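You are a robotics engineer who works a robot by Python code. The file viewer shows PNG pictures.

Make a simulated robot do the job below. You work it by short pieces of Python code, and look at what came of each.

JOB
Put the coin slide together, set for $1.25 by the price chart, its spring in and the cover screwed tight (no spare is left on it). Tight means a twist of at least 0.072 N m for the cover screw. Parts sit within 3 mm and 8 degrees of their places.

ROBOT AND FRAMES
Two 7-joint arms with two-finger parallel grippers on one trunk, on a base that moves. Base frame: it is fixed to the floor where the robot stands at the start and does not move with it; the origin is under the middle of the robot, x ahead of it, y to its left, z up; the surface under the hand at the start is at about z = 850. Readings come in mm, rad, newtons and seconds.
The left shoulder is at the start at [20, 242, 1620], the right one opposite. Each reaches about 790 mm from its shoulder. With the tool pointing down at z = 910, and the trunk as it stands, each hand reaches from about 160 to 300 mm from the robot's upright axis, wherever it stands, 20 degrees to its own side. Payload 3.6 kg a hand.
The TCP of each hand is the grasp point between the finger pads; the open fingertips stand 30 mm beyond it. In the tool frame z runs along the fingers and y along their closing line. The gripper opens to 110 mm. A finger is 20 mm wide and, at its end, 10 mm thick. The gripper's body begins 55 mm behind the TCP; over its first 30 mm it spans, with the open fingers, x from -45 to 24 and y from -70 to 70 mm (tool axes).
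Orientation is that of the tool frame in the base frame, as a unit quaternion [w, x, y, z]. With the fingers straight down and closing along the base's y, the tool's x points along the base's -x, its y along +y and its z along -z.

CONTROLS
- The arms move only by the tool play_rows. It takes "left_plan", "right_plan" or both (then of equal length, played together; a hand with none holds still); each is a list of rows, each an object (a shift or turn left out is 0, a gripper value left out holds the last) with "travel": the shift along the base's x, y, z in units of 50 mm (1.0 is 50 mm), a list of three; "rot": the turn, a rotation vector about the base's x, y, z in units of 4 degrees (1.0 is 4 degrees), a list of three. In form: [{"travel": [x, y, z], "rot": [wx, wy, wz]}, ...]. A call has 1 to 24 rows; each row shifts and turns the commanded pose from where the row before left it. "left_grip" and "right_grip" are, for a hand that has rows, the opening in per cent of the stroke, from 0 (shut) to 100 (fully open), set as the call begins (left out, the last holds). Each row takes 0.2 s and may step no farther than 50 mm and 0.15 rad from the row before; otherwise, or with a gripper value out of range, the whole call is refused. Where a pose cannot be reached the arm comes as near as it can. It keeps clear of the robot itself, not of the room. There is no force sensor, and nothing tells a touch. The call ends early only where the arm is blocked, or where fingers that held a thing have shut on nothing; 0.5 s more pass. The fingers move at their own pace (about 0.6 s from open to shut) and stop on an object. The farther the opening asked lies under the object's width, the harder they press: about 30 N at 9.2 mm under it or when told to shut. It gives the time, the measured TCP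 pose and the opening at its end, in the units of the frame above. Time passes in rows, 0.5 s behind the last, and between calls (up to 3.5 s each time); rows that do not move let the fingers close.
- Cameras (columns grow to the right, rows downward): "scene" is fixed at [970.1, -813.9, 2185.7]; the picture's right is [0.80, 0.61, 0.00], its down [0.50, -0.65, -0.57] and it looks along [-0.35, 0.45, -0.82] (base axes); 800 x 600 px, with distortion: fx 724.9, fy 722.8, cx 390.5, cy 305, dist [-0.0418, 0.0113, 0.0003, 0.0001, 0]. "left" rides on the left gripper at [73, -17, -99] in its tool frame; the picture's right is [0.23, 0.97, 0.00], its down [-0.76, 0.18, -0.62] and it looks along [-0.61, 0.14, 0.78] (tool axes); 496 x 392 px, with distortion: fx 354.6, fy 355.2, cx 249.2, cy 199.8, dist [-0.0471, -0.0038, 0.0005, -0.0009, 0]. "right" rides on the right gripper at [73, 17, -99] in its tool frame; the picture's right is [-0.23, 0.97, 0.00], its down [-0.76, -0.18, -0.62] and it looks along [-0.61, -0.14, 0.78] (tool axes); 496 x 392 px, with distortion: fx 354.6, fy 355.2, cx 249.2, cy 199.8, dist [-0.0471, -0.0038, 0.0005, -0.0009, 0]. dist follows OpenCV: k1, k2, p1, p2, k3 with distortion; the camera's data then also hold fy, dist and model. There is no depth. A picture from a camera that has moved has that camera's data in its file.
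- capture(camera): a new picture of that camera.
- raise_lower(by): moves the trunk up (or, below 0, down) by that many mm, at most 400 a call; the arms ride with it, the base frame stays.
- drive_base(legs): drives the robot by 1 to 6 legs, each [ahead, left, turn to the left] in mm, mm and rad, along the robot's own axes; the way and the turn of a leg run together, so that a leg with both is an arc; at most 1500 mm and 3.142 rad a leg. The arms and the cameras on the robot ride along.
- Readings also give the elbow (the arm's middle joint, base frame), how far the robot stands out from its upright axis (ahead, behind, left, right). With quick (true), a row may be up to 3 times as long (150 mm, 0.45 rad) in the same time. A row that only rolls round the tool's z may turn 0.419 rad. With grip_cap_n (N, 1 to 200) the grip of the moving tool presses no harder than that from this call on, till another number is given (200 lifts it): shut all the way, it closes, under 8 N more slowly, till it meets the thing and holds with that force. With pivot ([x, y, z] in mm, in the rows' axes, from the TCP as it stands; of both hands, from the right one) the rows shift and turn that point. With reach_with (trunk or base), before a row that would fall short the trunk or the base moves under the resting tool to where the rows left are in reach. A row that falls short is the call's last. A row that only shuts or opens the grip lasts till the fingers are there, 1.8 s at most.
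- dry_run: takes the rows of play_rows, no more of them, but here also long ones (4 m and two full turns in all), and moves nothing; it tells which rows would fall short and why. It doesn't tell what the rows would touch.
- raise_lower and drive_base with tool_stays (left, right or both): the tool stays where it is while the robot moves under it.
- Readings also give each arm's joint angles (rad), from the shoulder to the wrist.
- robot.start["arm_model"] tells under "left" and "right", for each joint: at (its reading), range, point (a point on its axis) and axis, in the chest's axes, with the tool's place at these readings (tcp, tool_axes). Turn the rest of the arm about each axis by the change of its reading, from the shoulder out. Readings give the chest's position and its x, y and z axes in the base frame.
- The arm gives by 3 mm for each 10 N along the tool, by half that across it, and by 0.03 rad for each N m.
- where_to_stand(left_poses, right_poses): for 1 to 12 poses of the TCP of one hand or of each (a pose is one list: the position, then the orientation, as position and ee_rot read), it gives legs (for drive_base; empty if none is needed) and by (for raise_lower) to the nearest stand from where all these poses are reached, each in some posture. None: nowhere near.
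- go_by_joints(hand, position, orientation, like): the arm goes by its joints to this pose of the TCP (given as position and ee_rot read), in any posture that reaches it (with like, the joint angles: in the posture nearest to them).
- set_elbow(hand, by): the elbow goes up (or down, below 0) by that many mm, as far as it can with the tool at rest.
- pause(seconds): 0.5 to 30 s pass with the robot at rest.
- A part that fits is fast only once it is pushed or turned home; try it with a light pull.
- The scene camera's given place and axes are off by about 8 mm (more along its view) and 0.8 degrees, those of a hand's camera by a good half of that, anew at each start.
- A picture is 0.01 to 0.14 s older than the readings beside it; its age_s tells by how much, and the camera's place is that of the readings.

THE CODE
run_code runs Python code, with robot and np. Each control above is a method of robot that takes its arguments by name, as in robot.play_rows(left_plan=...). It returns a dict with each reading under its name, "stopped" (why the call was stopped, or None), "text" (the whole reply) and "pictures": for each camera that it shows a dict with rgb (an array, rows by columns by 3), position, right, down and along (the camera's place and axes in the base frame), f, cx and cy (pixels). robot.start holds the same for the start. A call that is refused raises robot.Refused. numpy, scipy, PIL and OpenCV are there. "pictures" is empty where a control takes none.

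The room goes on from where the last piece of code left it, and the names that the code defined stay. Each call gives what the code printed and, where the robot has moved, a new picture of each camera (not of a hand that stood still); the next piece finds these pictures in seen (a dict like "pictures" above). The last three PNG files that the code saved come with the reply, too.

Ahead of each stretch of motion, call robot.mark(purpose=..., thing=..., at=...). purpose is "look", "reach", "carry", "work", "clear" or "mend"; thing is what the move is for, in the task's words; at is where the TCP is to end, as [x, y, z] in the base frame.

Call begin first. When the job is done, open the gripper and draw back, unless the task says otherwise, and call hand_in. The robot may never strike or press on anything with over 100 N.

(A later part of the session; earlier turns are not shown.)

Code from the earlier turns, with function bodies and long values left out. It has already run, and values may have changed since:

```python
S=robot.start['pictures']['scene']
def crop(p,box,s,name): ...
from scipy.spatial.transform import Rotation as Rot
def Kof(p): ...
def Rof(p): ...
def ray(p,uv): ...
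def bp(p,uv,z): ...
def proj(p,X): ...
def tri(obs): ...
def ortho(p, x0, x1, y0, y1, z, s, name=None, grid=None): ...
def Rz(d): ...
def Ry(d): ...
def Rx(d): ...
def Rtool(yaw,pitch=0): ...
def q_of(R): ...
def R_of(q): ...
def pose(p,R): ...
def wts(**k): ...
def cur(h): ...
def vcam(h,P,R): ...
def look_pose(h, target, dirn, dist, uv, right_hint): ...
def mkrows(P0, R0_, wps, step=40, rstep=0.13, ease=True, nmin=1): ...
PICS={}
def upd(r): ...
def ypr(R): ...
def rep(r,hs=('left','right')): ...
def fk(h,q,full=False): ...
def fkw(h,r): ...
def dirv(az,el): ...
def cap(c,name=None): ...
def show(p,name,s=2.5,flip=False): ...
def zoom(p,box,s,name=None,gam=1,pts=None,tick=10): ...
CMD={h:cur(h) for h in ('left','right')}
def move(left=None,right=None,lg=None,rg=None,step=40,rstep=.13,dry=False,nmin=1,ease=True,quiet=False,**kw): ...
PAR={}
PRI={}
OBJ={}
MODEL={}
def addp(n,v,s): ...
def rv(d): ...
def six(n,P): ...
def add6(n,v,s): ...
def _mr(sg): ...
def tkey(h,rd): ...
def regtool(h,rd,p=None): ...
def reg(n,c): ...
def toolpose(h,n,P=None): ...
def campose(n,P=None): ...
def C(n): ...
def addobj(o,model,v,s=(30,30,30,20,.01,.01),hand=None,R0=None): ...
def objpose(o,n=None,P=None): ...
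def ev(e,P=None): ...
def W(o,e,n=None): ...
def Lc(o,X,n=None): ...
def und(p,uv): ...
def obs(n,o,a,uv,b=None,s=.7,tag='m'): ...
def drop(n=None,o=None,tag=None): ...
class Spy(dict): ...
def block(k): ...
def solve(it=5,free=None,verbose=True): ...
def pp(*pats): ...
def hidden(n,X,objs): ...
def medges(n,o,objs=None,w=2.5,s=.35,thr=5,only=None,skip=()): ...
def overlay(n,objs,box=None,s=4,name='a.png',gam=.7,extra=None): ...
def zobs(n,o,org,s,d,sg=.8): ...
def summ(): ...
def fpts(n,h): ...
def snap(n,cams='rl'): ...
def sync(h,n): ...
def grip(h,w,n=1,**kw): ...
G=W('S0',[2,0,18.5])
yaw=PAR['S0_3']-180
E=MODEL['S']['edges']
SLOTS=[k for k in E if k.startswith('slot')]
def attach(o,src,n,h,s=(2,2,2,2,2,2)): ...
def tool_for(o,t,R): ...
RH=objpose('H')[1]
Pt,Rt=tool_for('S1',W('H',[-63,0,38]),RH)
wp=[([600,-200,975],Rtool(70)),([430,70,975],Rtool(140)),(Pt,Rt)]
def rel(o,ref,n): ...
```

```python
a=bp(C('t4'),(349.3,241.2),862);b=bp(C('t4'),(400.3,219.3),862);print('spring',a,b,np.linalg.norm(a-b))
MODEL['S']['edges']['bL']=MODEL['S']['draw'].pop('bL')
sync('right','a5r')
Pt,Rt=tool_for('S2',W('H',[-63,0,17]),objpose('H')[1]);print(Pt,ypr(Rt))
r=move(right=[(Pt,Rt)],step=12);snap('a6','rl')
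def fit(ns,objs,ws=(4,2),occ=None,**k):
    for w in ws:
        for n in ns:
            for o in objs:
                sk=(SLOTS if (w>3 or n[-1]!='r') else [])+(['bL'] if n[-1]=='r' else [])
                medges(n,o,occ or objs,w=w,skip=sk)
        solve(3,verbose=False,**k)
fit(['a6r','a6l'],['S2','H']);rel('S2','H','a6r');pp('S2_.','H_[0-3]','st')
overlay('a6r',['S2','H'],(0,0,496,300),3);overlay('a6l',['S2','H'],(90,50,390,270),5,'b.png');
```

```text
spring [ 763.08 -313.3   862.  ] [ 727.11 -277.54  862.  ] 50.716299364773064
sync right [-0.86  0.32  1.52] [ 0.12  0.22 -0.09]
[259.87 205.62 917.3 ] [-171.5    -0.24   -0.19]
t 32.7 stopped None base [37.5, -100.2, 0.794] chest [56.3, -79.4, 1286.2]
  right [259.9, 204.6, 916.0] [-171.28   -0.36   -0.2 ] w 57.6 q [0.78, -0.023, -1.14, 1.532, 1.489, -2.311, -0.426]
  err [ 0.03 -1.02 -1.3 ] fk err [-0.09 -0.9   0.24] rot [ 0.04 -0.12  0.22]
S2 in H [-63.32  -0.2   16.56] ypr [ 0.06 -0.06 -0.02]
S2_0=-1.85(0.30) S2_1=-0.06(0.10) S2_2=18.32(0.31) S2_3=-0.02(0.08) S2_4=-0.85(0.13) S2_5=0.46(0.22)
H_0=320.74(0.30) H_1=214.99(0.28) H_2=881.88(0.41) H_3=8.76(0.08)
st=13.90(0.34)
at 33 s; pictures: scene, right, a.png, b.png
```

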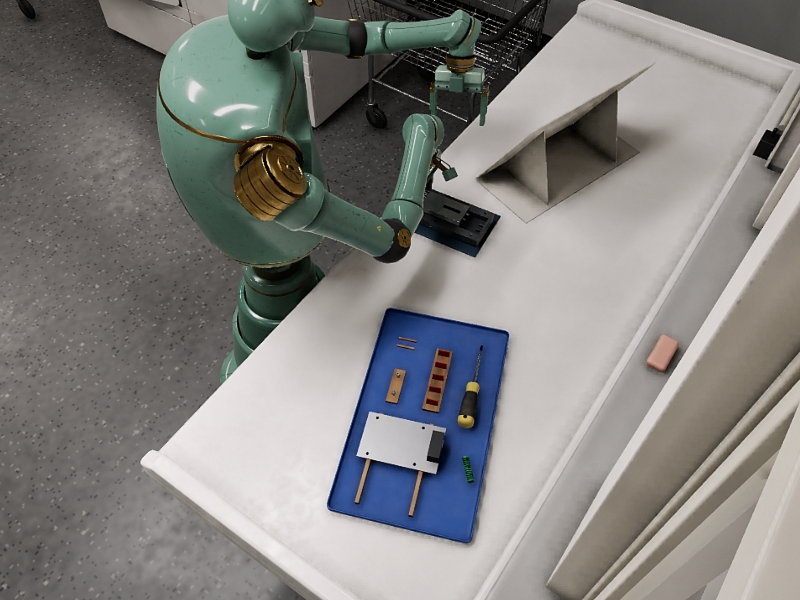

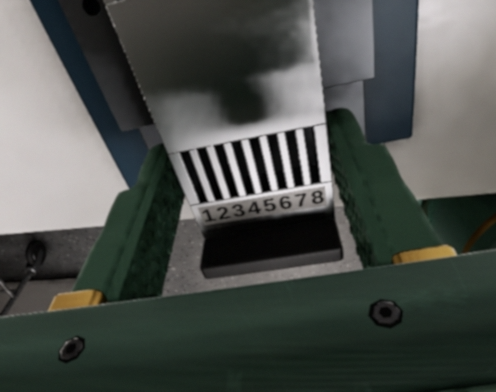

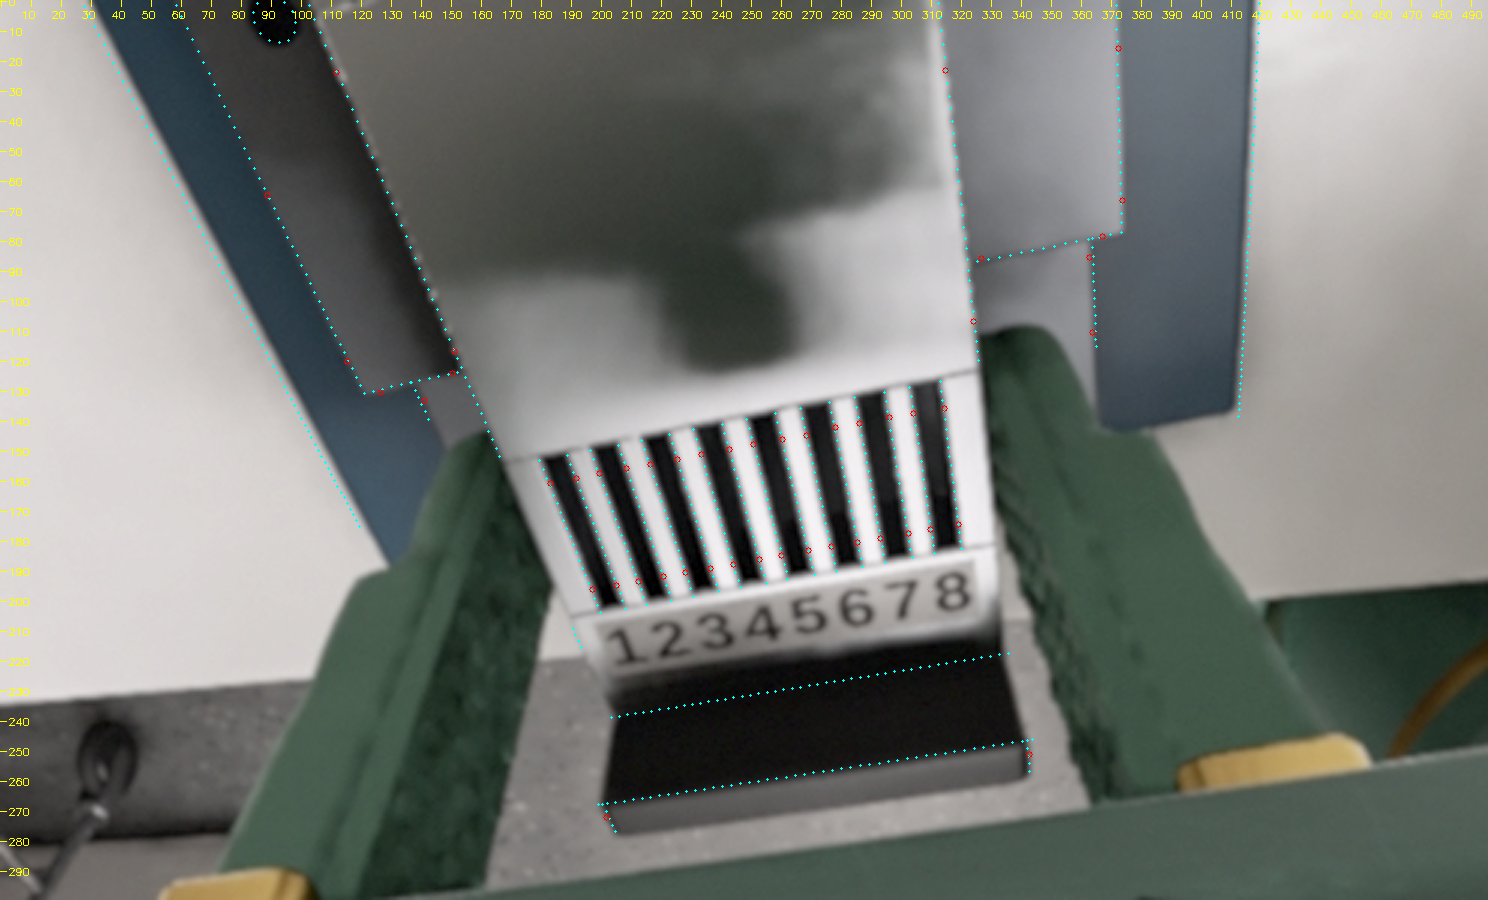

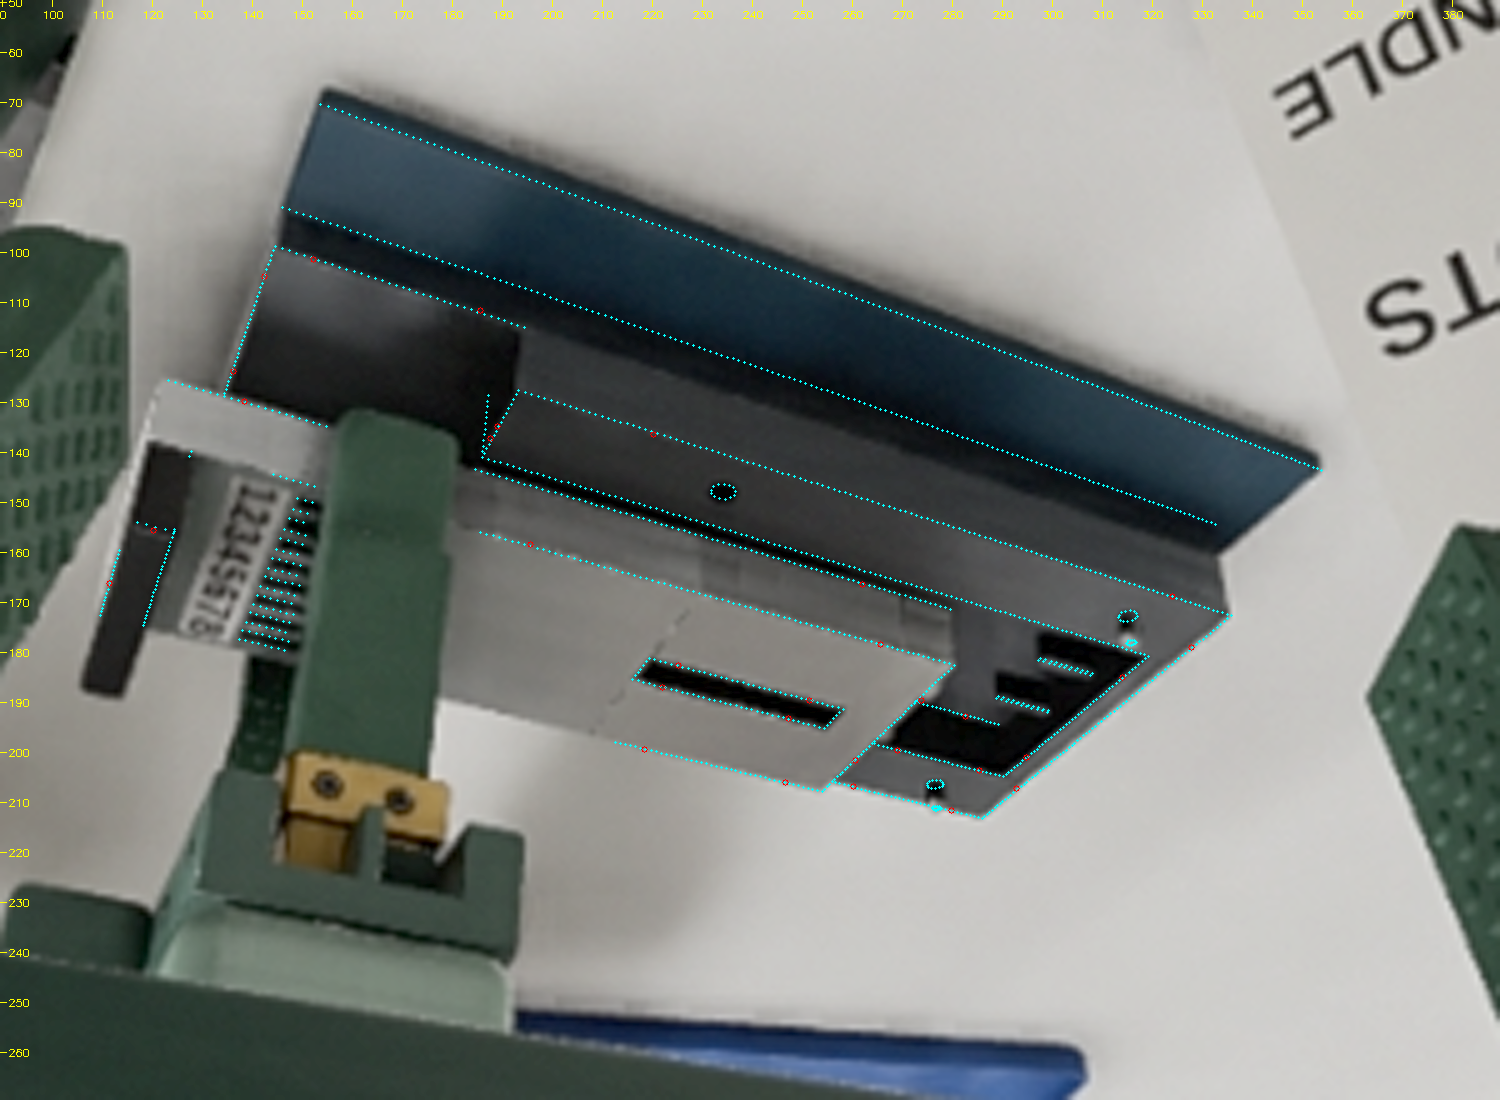

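```python
sync('right','a6r')
Pt,Rt=tool_for('S2',W('H',[-63.2,0,-.5]),objpose('H')[1])
r=move(right=[(Pt,Rt)],step=5);snap('a7','rl')
fit(['a7r','a7l'],['S2','H']);rel('S2','H','a7r');pp('S2_.','H_[0-3]','st')
overlay('a7r',['S2','H'],(0,0,496,300),3);overlay('a7l',['S2','H'],(90,50,390,270),5,'b.png');
```

```text
sync right [ 0.1  -0.34 -0.52] [-0.01 -0.03  0.11]
t 33.9 stopped None base [37.5, -100.2, 0.794] chest [56.3, -79.6, 1286.2]
  right [260.4, 206.0, 899.8] [-171.28   -0.36   -0.2 ] w 57.6 q [0.759, -0.026, -1.147, 1.491, 1.415, -2.238, -0.496]
  err [0.33 0.49 0.09] fk err [0.1  0.26 0.89] rot [ 0.04 -0.15  0.16]
S2 in H [-62.1    0.45  -0.44] ypr [ 0.12 -0.06 -0.05]
S2_0=-1.85(0.29) S2_1=-0.07(0.10) S2_2=18.31(0.30) S2_3=-0.02(0.08) S2_4=-0.85(0.12) S2_5=0.45(0.19)
H_0=320.66(0.28) H_1=214.98(0.25) H_2=881.70(0.38) H_3=8.73(0.07)
st=13.89(0.29)
at 34 s; pictures: scene, right, a.png, b.png
```

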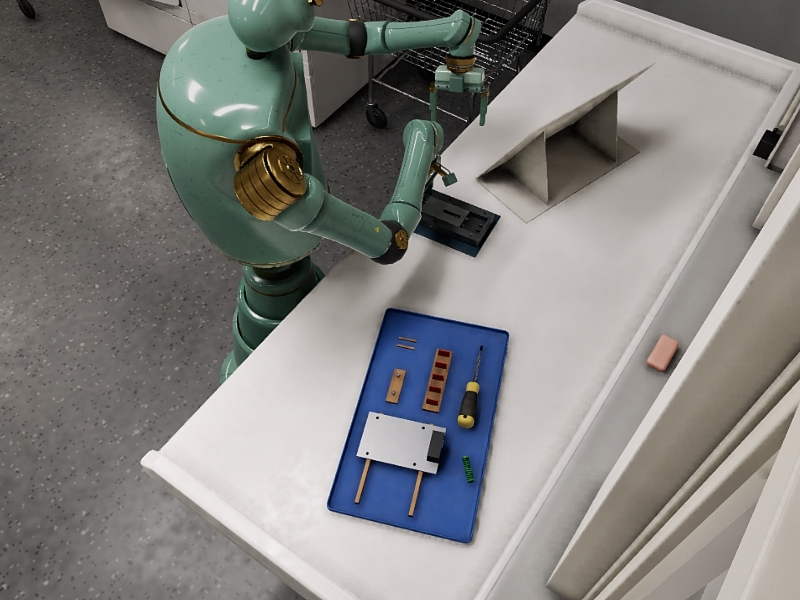

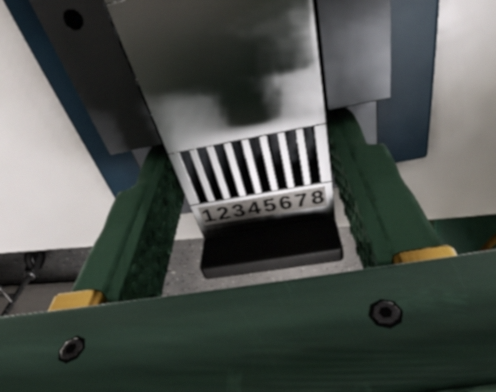

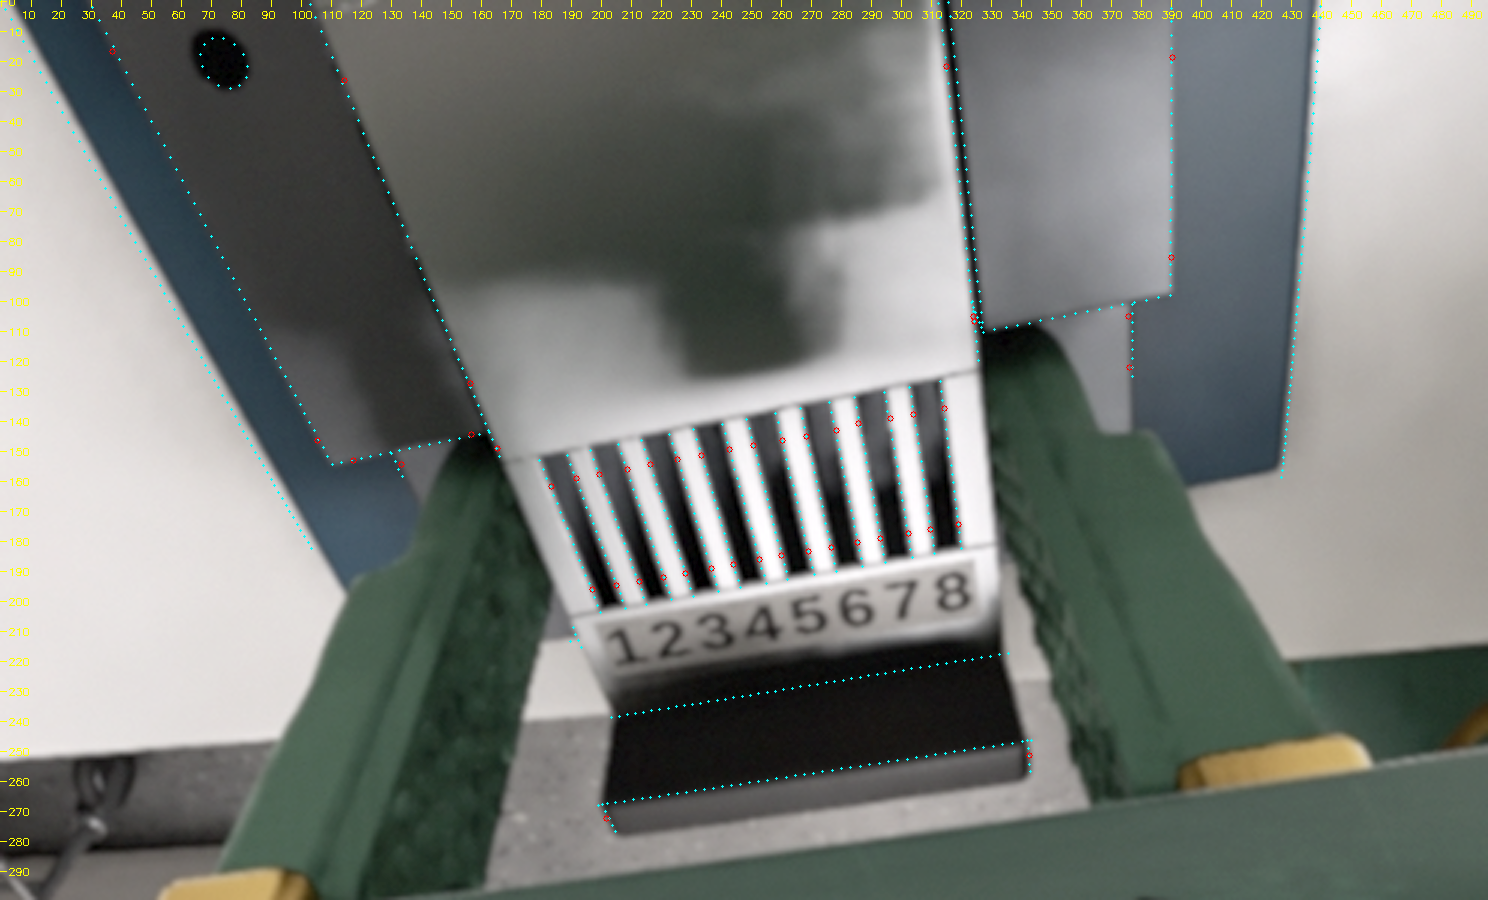

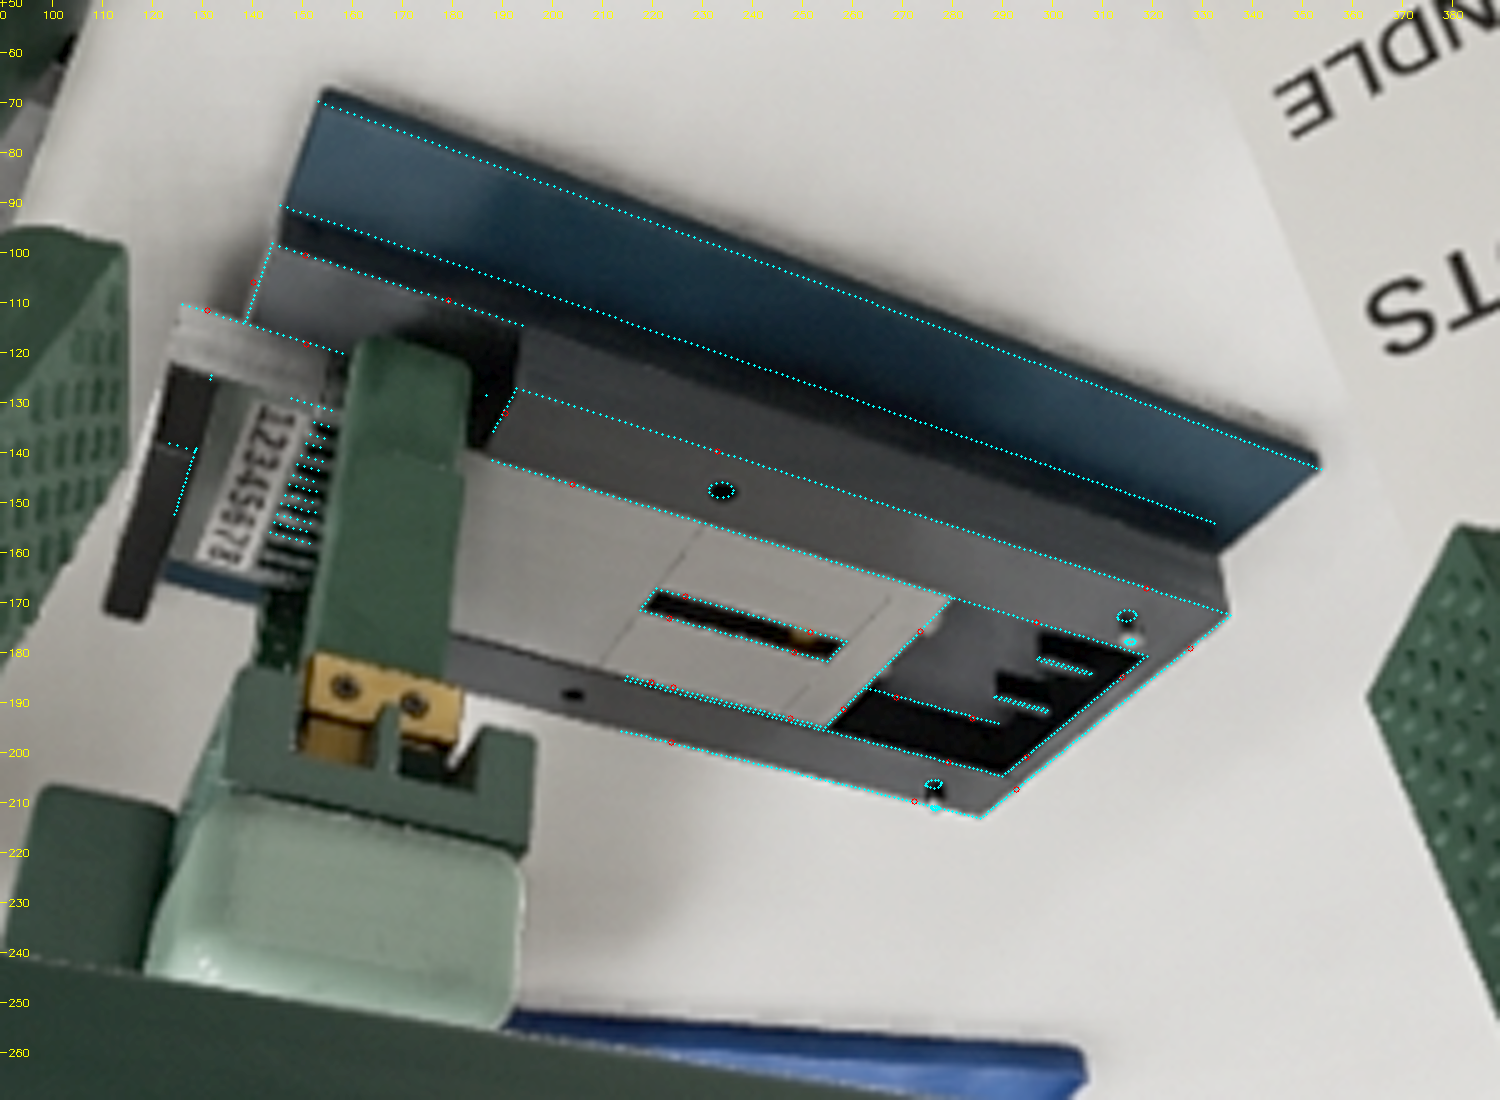

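```python
sync('right','a7r')
Pt,Rt=tool_for('S2',W('H',[-66.2,0,-1.1]),objpose('H')[1])
r=move(right=[(Pt,Rt)],step=2.5,ease=False);snap('a8','rl')
fit(['a8r','a8l'],['S2','H']);rel('S2','H','a8r');pp('S2_.','H_[0-3]','st')
overlay('a8l',['S2','H'],(90,50,390,270),5,'b.png');
```

```text
sync right [ 0.91  0.64 -0.14] [-0.01 -0.07  0.09]
t 34.5 stopped None base [37.5, -100.2, 0.794] chest [56.2, -79.5, 1286.2]
  right [256.7, 204.5, 899.5] [-171.28   -0.36   -0.2 ] w 57.6 q [0.756, -0.03, -1.152, 1.494, 1.415, -2.239, -0.487]
  err [-0.32 -0.57  0.6 ] fk err [-0.89  0.19  1.45] rot [ 0.02 -0.15  0.19]
S2 in H [-65.73   0.22  -0.06] ypr [0.16 0.08 0.  ]
S2_0=-1.85(0.28) S2_1=-0.09(0.10) S2_2=18.34(0.30) S2_3=-0.03(0.07) S2_4=-0.77(0.11) S2_5=0.46(0.17)
H_0=320.53(0.27) H_1=214.91(0.23) H_2=881.51(0.36) H_3=8.72(0.07)
st=14.05(0.26)
at 35 s; pictures: scene, right, b.png
```

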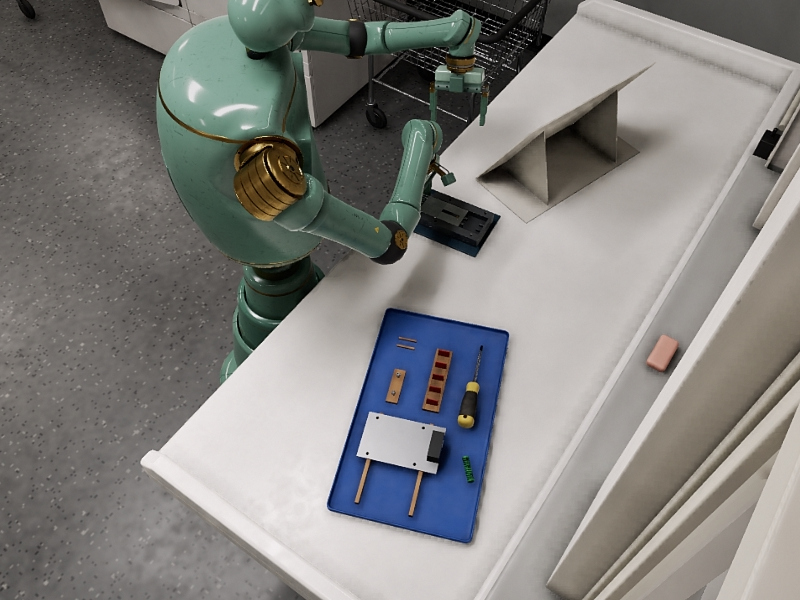

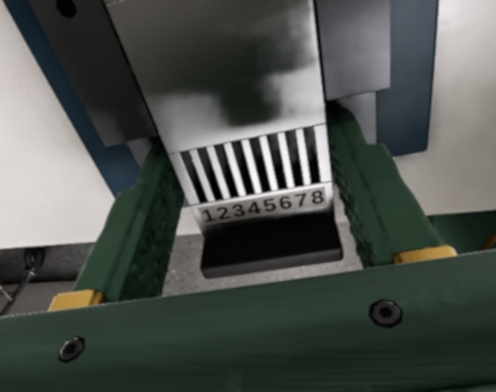

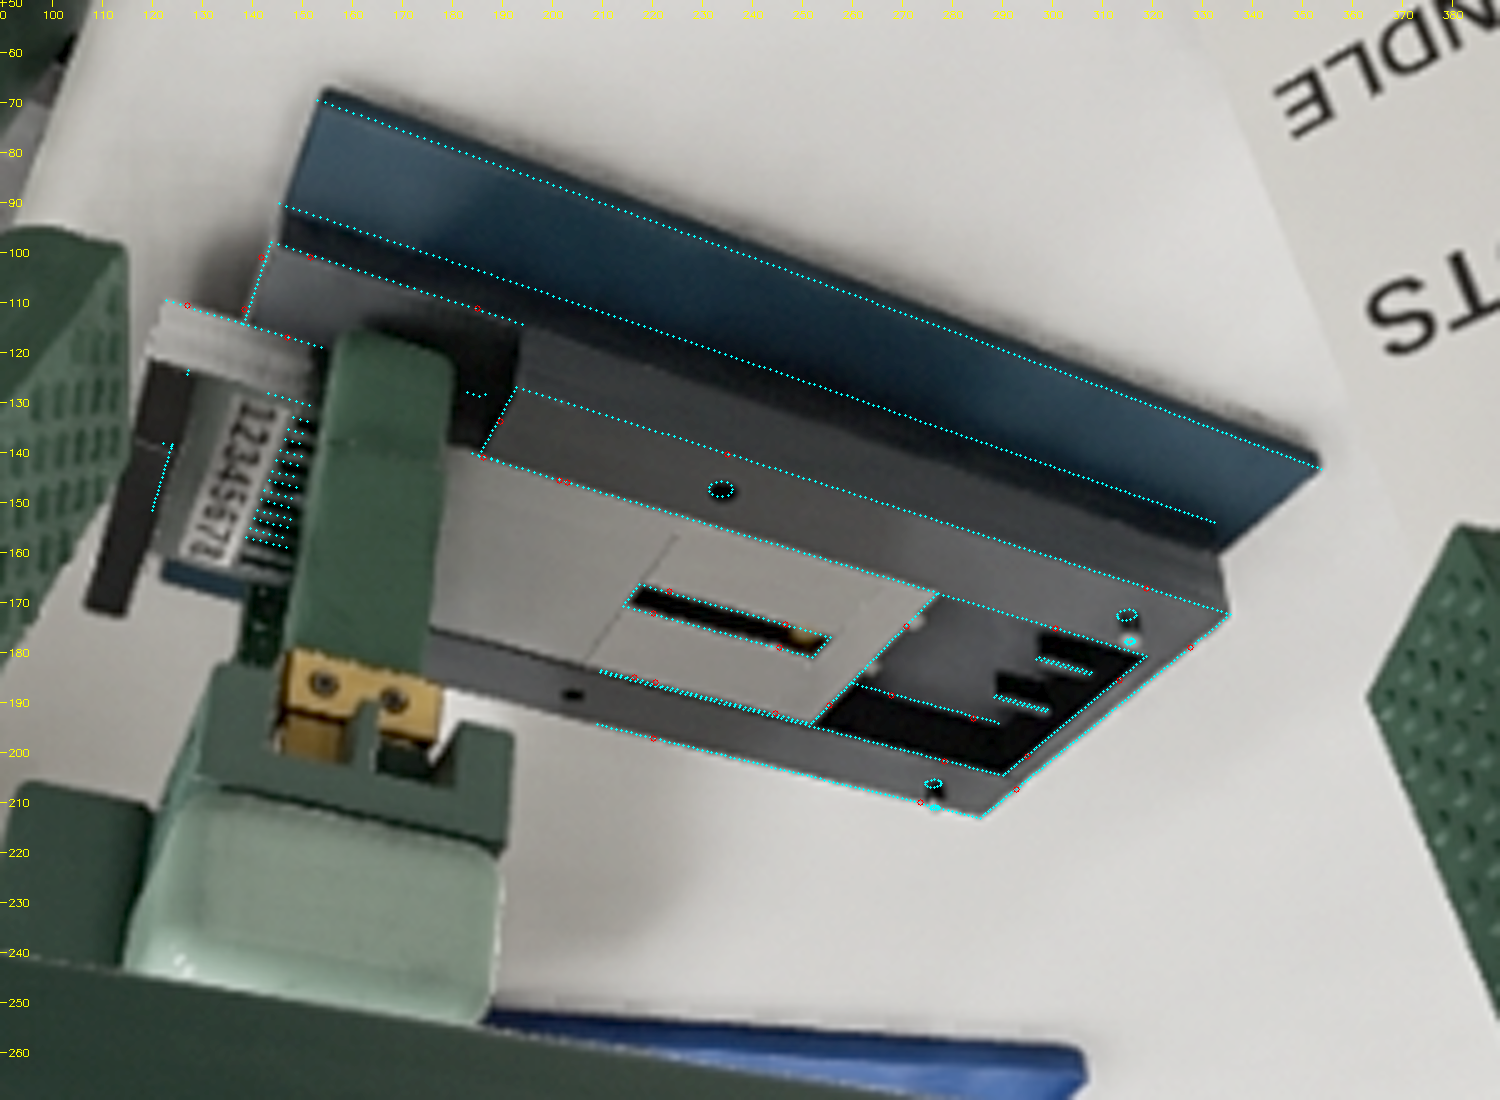

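```python
zoom(PICS['t3'],(280,0,440,175),7,'a.png',.7)
zoom(PICS['t1'],(270,0,425,120),8,'b.png',.7)
zoom(S,(378,330,490,435),10,'c.png',.7)
```

```text
at 35 s; pictures: a.png, b.png, c.png
```

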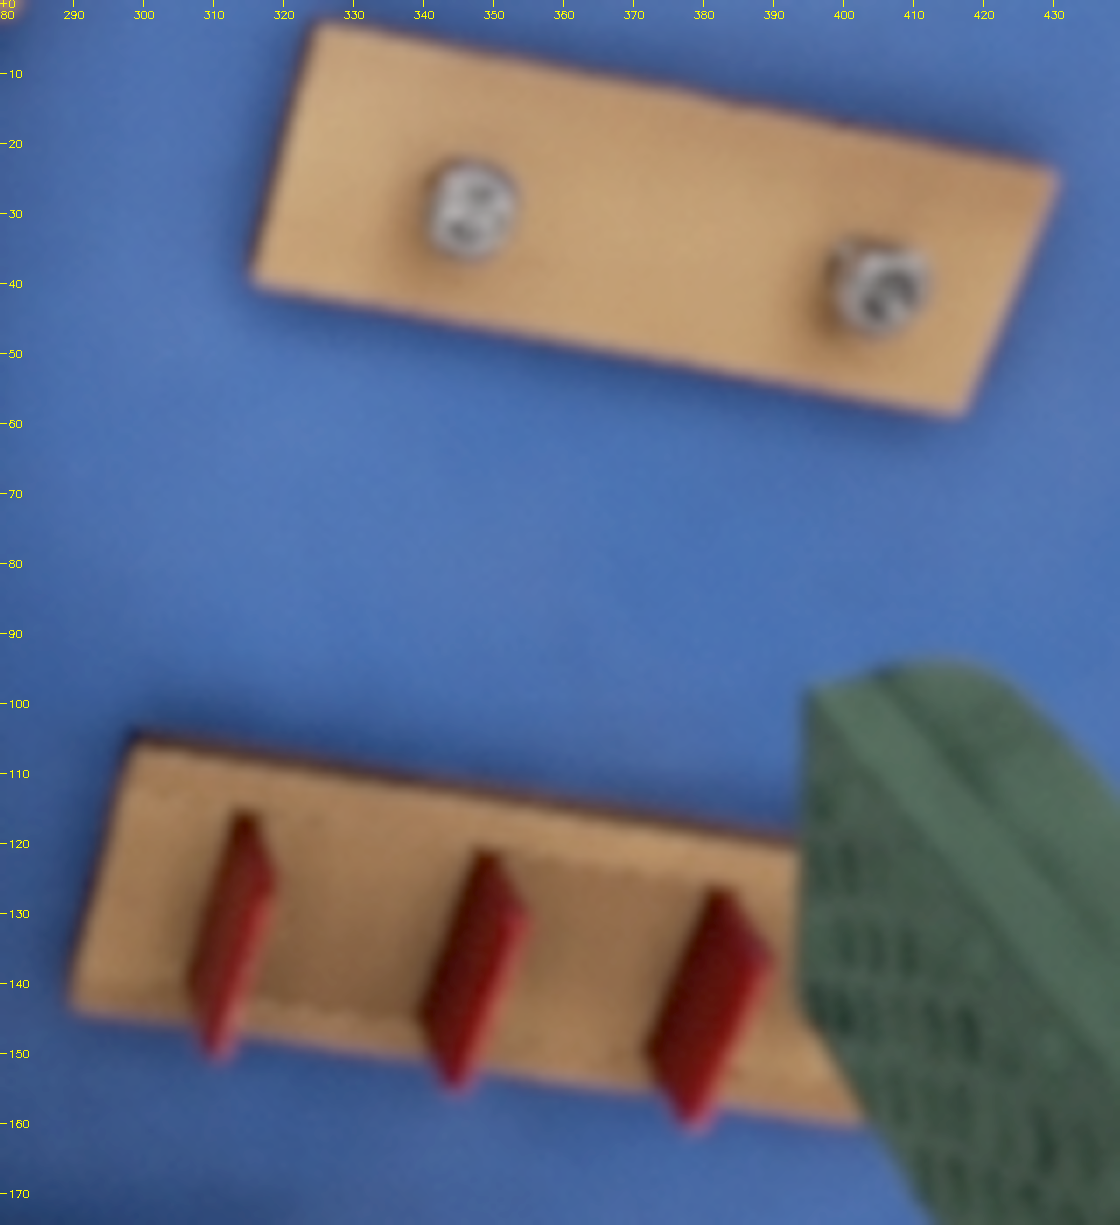

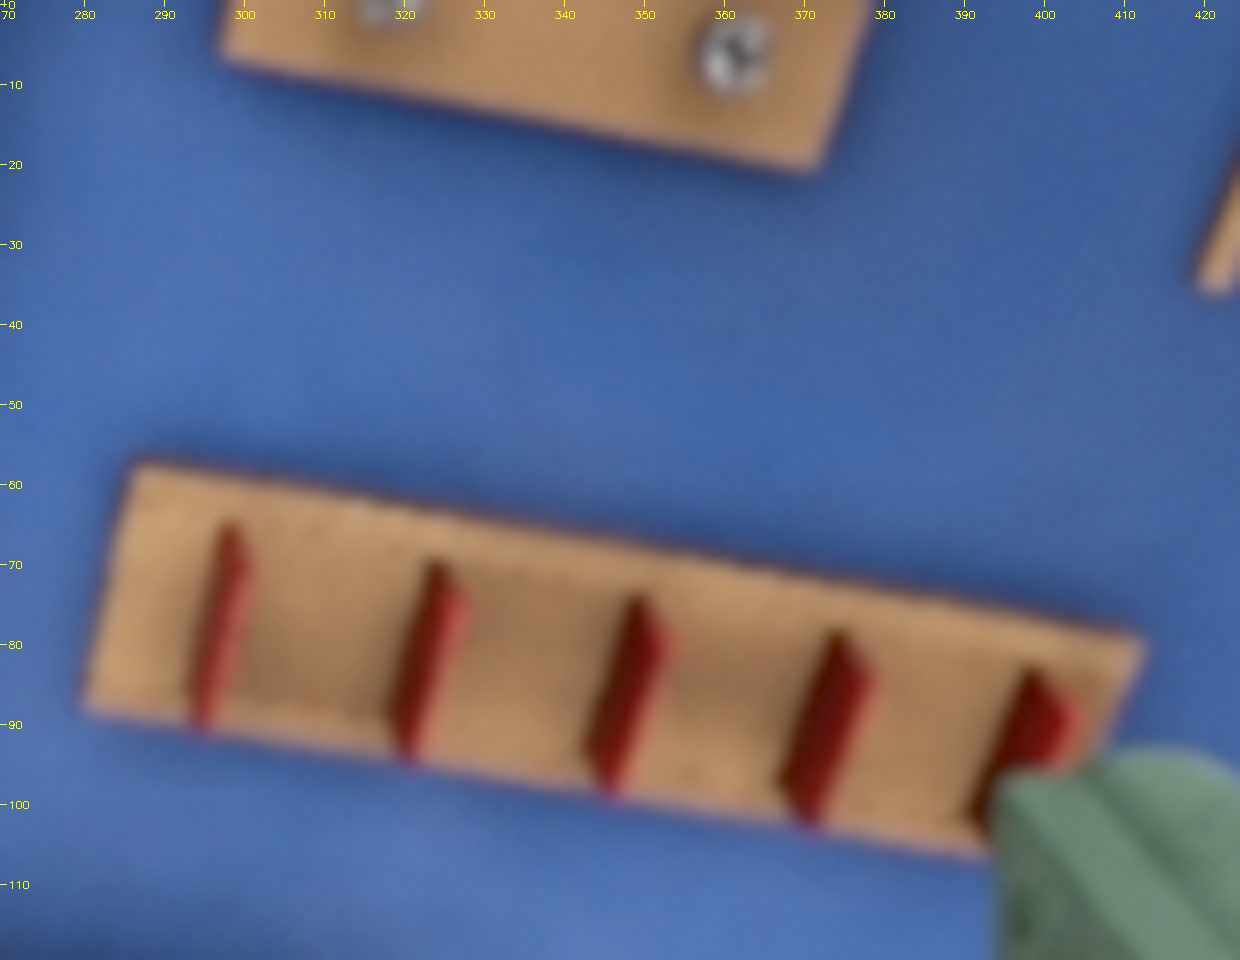

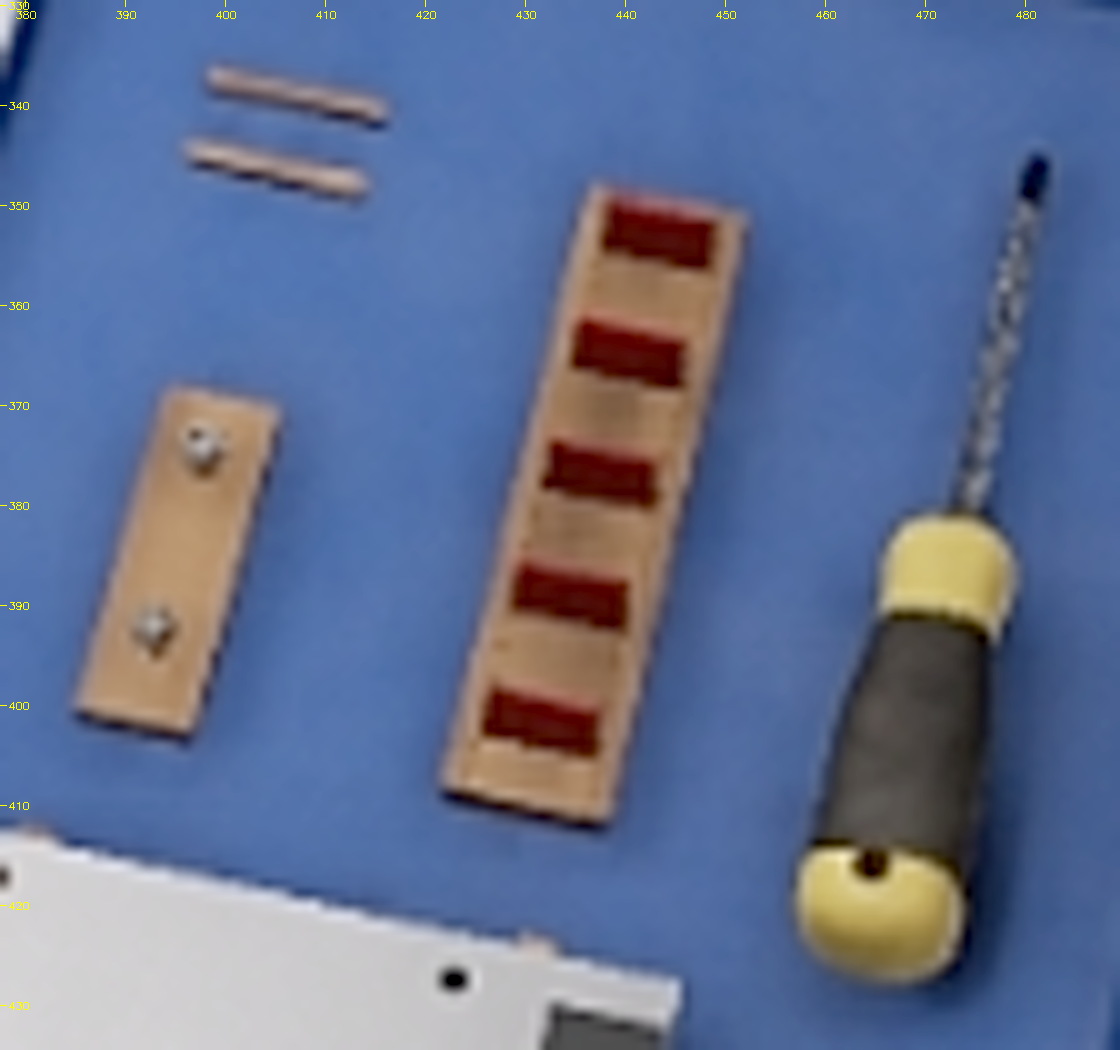

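```python
for k,v in dict(kx=17,ky=75,kp=30,bl=11.7,bh=18,qx=13,qy=38,qs=20,qh=8).items():addp(k,v,5)
addp('bt',1.25,.4);addp('bH',24,3)
E={'n':('-kx,-ky,0','-kx,ky,0'),'f':('kx,-ky,0','kx,ky,0'),'l':('-kx,ky,0','kx,ky,0'),'r':('-kx,-ky,0','kx,-ky,0')}
MODEL['K']=dict(edges=E,boxes=[('-kx,-ky,-8','kx,ky,0')]+[(f'-bl,{i}*kp-bt,0',f'bl,{i}*kp+bt,bh') for i in range(-2,3)],draw={f'b{i}{s}':(f'-bl,{i}*kp{s}bt,bh',f'bl,{i}*kp{s}bt,bh') for i in range(-2,3) for s in '+-'})
MODEL['Q']=dict(edges={k:tuple(x.replace('k','q') for x in v) for k,v in E.items()},boxes=[('-qx,-qy,-12','qx,qy,0')],circ=[('0,qs,qh','4.5'),('0,-qs,qh','4.5')])
addobj('K','K',[590,-170,863,24,0,0],(30,30,30,5,.1,.1));addobj('Q','Q',[528,-235,868,24,0,0],(30,30,30,5,.1,.1))
zobs('t3','K',(280,0),7,{'-kx,-ky,0':(131,741),'kx,-ky,0':(68,1010),'-bl,-2*kp,0':(245,808),'-bl,-kp,0':(486,848),'-bl,0,0':(723,886),'bl,-2*kp,bh':(214,1066),'bl,-kp,bh':(455,1100),'bl,0,bh':(693,1137),'-bl,-2*kp,bh':(269,872),'-bl,-kp,bh':(519,913),'-bl,0,bh':(766,953)},1)
zobs('t1','K',(270,0),8,{'-kx,-ky,0':(131,461),'kx,-ky,0':(82,711),'-kx,ky,0':(1149,640),'-bl,-2*kp,0':(231,520),'-bl,2*kp,0':(1033,666),'-bl,kp,0':(838,629),'bl,-2*kp,bh':(201,737),'bl,kp,bh':(811,836),'-bl,2*kp,bh':(1078,708)},1)
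zobs('s0','K',(378,330),10,{'-kx,-ky,0':(441,784),'kx,-ky,0':(611,817),'-kx,ky,0':(591,182),'kx,ky,0':(752,214),'-bl,-2*kp,bh':(491,688),'bl,-2*kp,bh':(605,709),'-bl,2*kp,bh':(608,195),'bl,2*kp,bh':(720,215)},.6)
zobs('t3','Q',(280,0),7,{'-qx,-qy,0':(315,19),'qx,-qy,0':(249,286),'-qx,qy,0':(1063,172),'qx,qy,0':(965,420),'0,-qs,qh':(474,211),'0,qs,qh':(884,293)},.8)
zobs('t1','Q',(270,0),8,{'qx,-qy,0':(219,58),'qx,qy,0':(820,174),'0,qs,qh':(738,56)},.8)
zobs('s0','Q',(378,330),10,{'-qx,-qy,0':(73,708),'qx,-qy,0':(194,733),'-qx,qy,0':(167,383),'qx,qy,0':(283,405),'0,-qs,qh':(153,624),'0,qs,qh':(202,444)},.6)
zobs('L0','Q',(0,0),2.5,{'-qx,qy,0':(47,89),'qx,qy,0':(70,139),'0,qs,qh':(17,127)},1)
zobs('L0','K',(10,80),6,{'-kx,ky,0':(529,25)},1)
solve(5,verbose=False)
fit(['t1','t2','t3'],['K','Q'],ws=(2,))
pp('K_[0-3]','Q_[0-3]','k[xyp]|b[lht]|q[xysh]')
```

```text
K_0=581.39(0.34) K_1=-167.32(0.47) K_2=860.90(0.84) K_3=24.06(0.14)
Q_0=520.28(0.31) Q_1=-232.66(0.36) Q_2=859.43(0.87) Q_3=24.03(0.15)
kx=17.84(0.11) ky=75.27(0.28) kp=30.18(0.17) bl=12.35(0.23) bh=18.03(0.61) qx=12.73(0.08) qy=40.31(0.14) qs=22.15(0.34) qh=9.42(0.83) bt=1.25(-1.00)
at 35 s; pictures: none, as the robot has not moved
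```

```python
P,R=CMD['right']
robot.mark(purpose='clear',thing='slide',at=(P+[0,0,50]).tolist())
grip('right',70)
r=move(right=[(P+[0,0,50],R)],step=25);snap('a9','rl')
t,R_=objpose('S2','a8r');addobj('S3','S',list(t)+[PAR['H_3'],0,0],(2,2,2,1,.1,.1))
fit(['a9r','a9l'],['S3','H']);rel('S3','H','a9r')
overlay('a9r',['S3','H'],(0,0,496,300),3,'b.png');
G=W('K','0,2*kp,bh+22');yk=PAR['K_3'];print(G)
robot.mark(purpose='reach',thing='blank for slot 7',at=G.tolist())
r=move(right=[([400,90,965],Rtool(125)),([520,-50,955],Rtool(60)),(G+[0,0,30],Rtool(yk))],rg=16,step=45,rstep=.145);snap('b1','r')
fit(['b1r'],['K','Q']);pp('K_[0-3]','Q_[0-3]','k[xyp]|b[lht]|q[xysh]')
overlay('b1r',['K','Q'],(0,0,496,300),3);
```

```text
grip right 69.6 None [254.9, 205.0, 898.7] t 35.1
t 36.1 stopped None base [37.5, -100.2, 0.794] chest [56.2, -79.7, 1286.2]
  right [257.1, 206.1, 947.8] [-171.74   -0.13   -0.22] w 69.6 q [0.833, -0.024, -1.138, 1.593, 1.635, -2.429, -0.283]
  err [ 0.08  1.03 -1.1 ] fk err [-0.18 -0.89  0.08] rot [ 0.    0.08 -0.27]
S3 in H [-66.1    0.34  -0.57] ypr [-0.26  0.04 -0.07]
[ 556.88 -112.04  900.9 ]
t 40.8 stopped None base [37.5, -100.2, 0.794] chest [56.2, -79.9, 1286.4]
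  right [556.7, -111.8, 932.1] [23.65  0.02  0.11] w 16.5 q [0.457, 1.234, -0.745, 1.997, 1.655, -1.684, 1.539]
  err [-0.18  0.24  1.2 ] fk err [-0.95 -0.59  0.46] rot [ 0.11  0.02 -0.4 ]
K_0=581.58(0.32) K_1=-167.25(0.34) K_2=860.75(0.73) K_3=23.95(0.10)
Q_0=520.37(0.28) Q_1=-232.56(0.35) Q_2=859.19(0.86) Q_3=24.01(0.14)
kx=17.76(0.09) ky=75.25(0.20) kp=30.18(0.17) bl=12.36(0.23) bh=18.10(0.61) qx=12.74(0.08) qy=40.33(0.14) qs=22.17(0.34) qh=9.44(0.83) bt=1.25(-1.00)
at 41 s; pictures: scene, right, b.png, a.png
```

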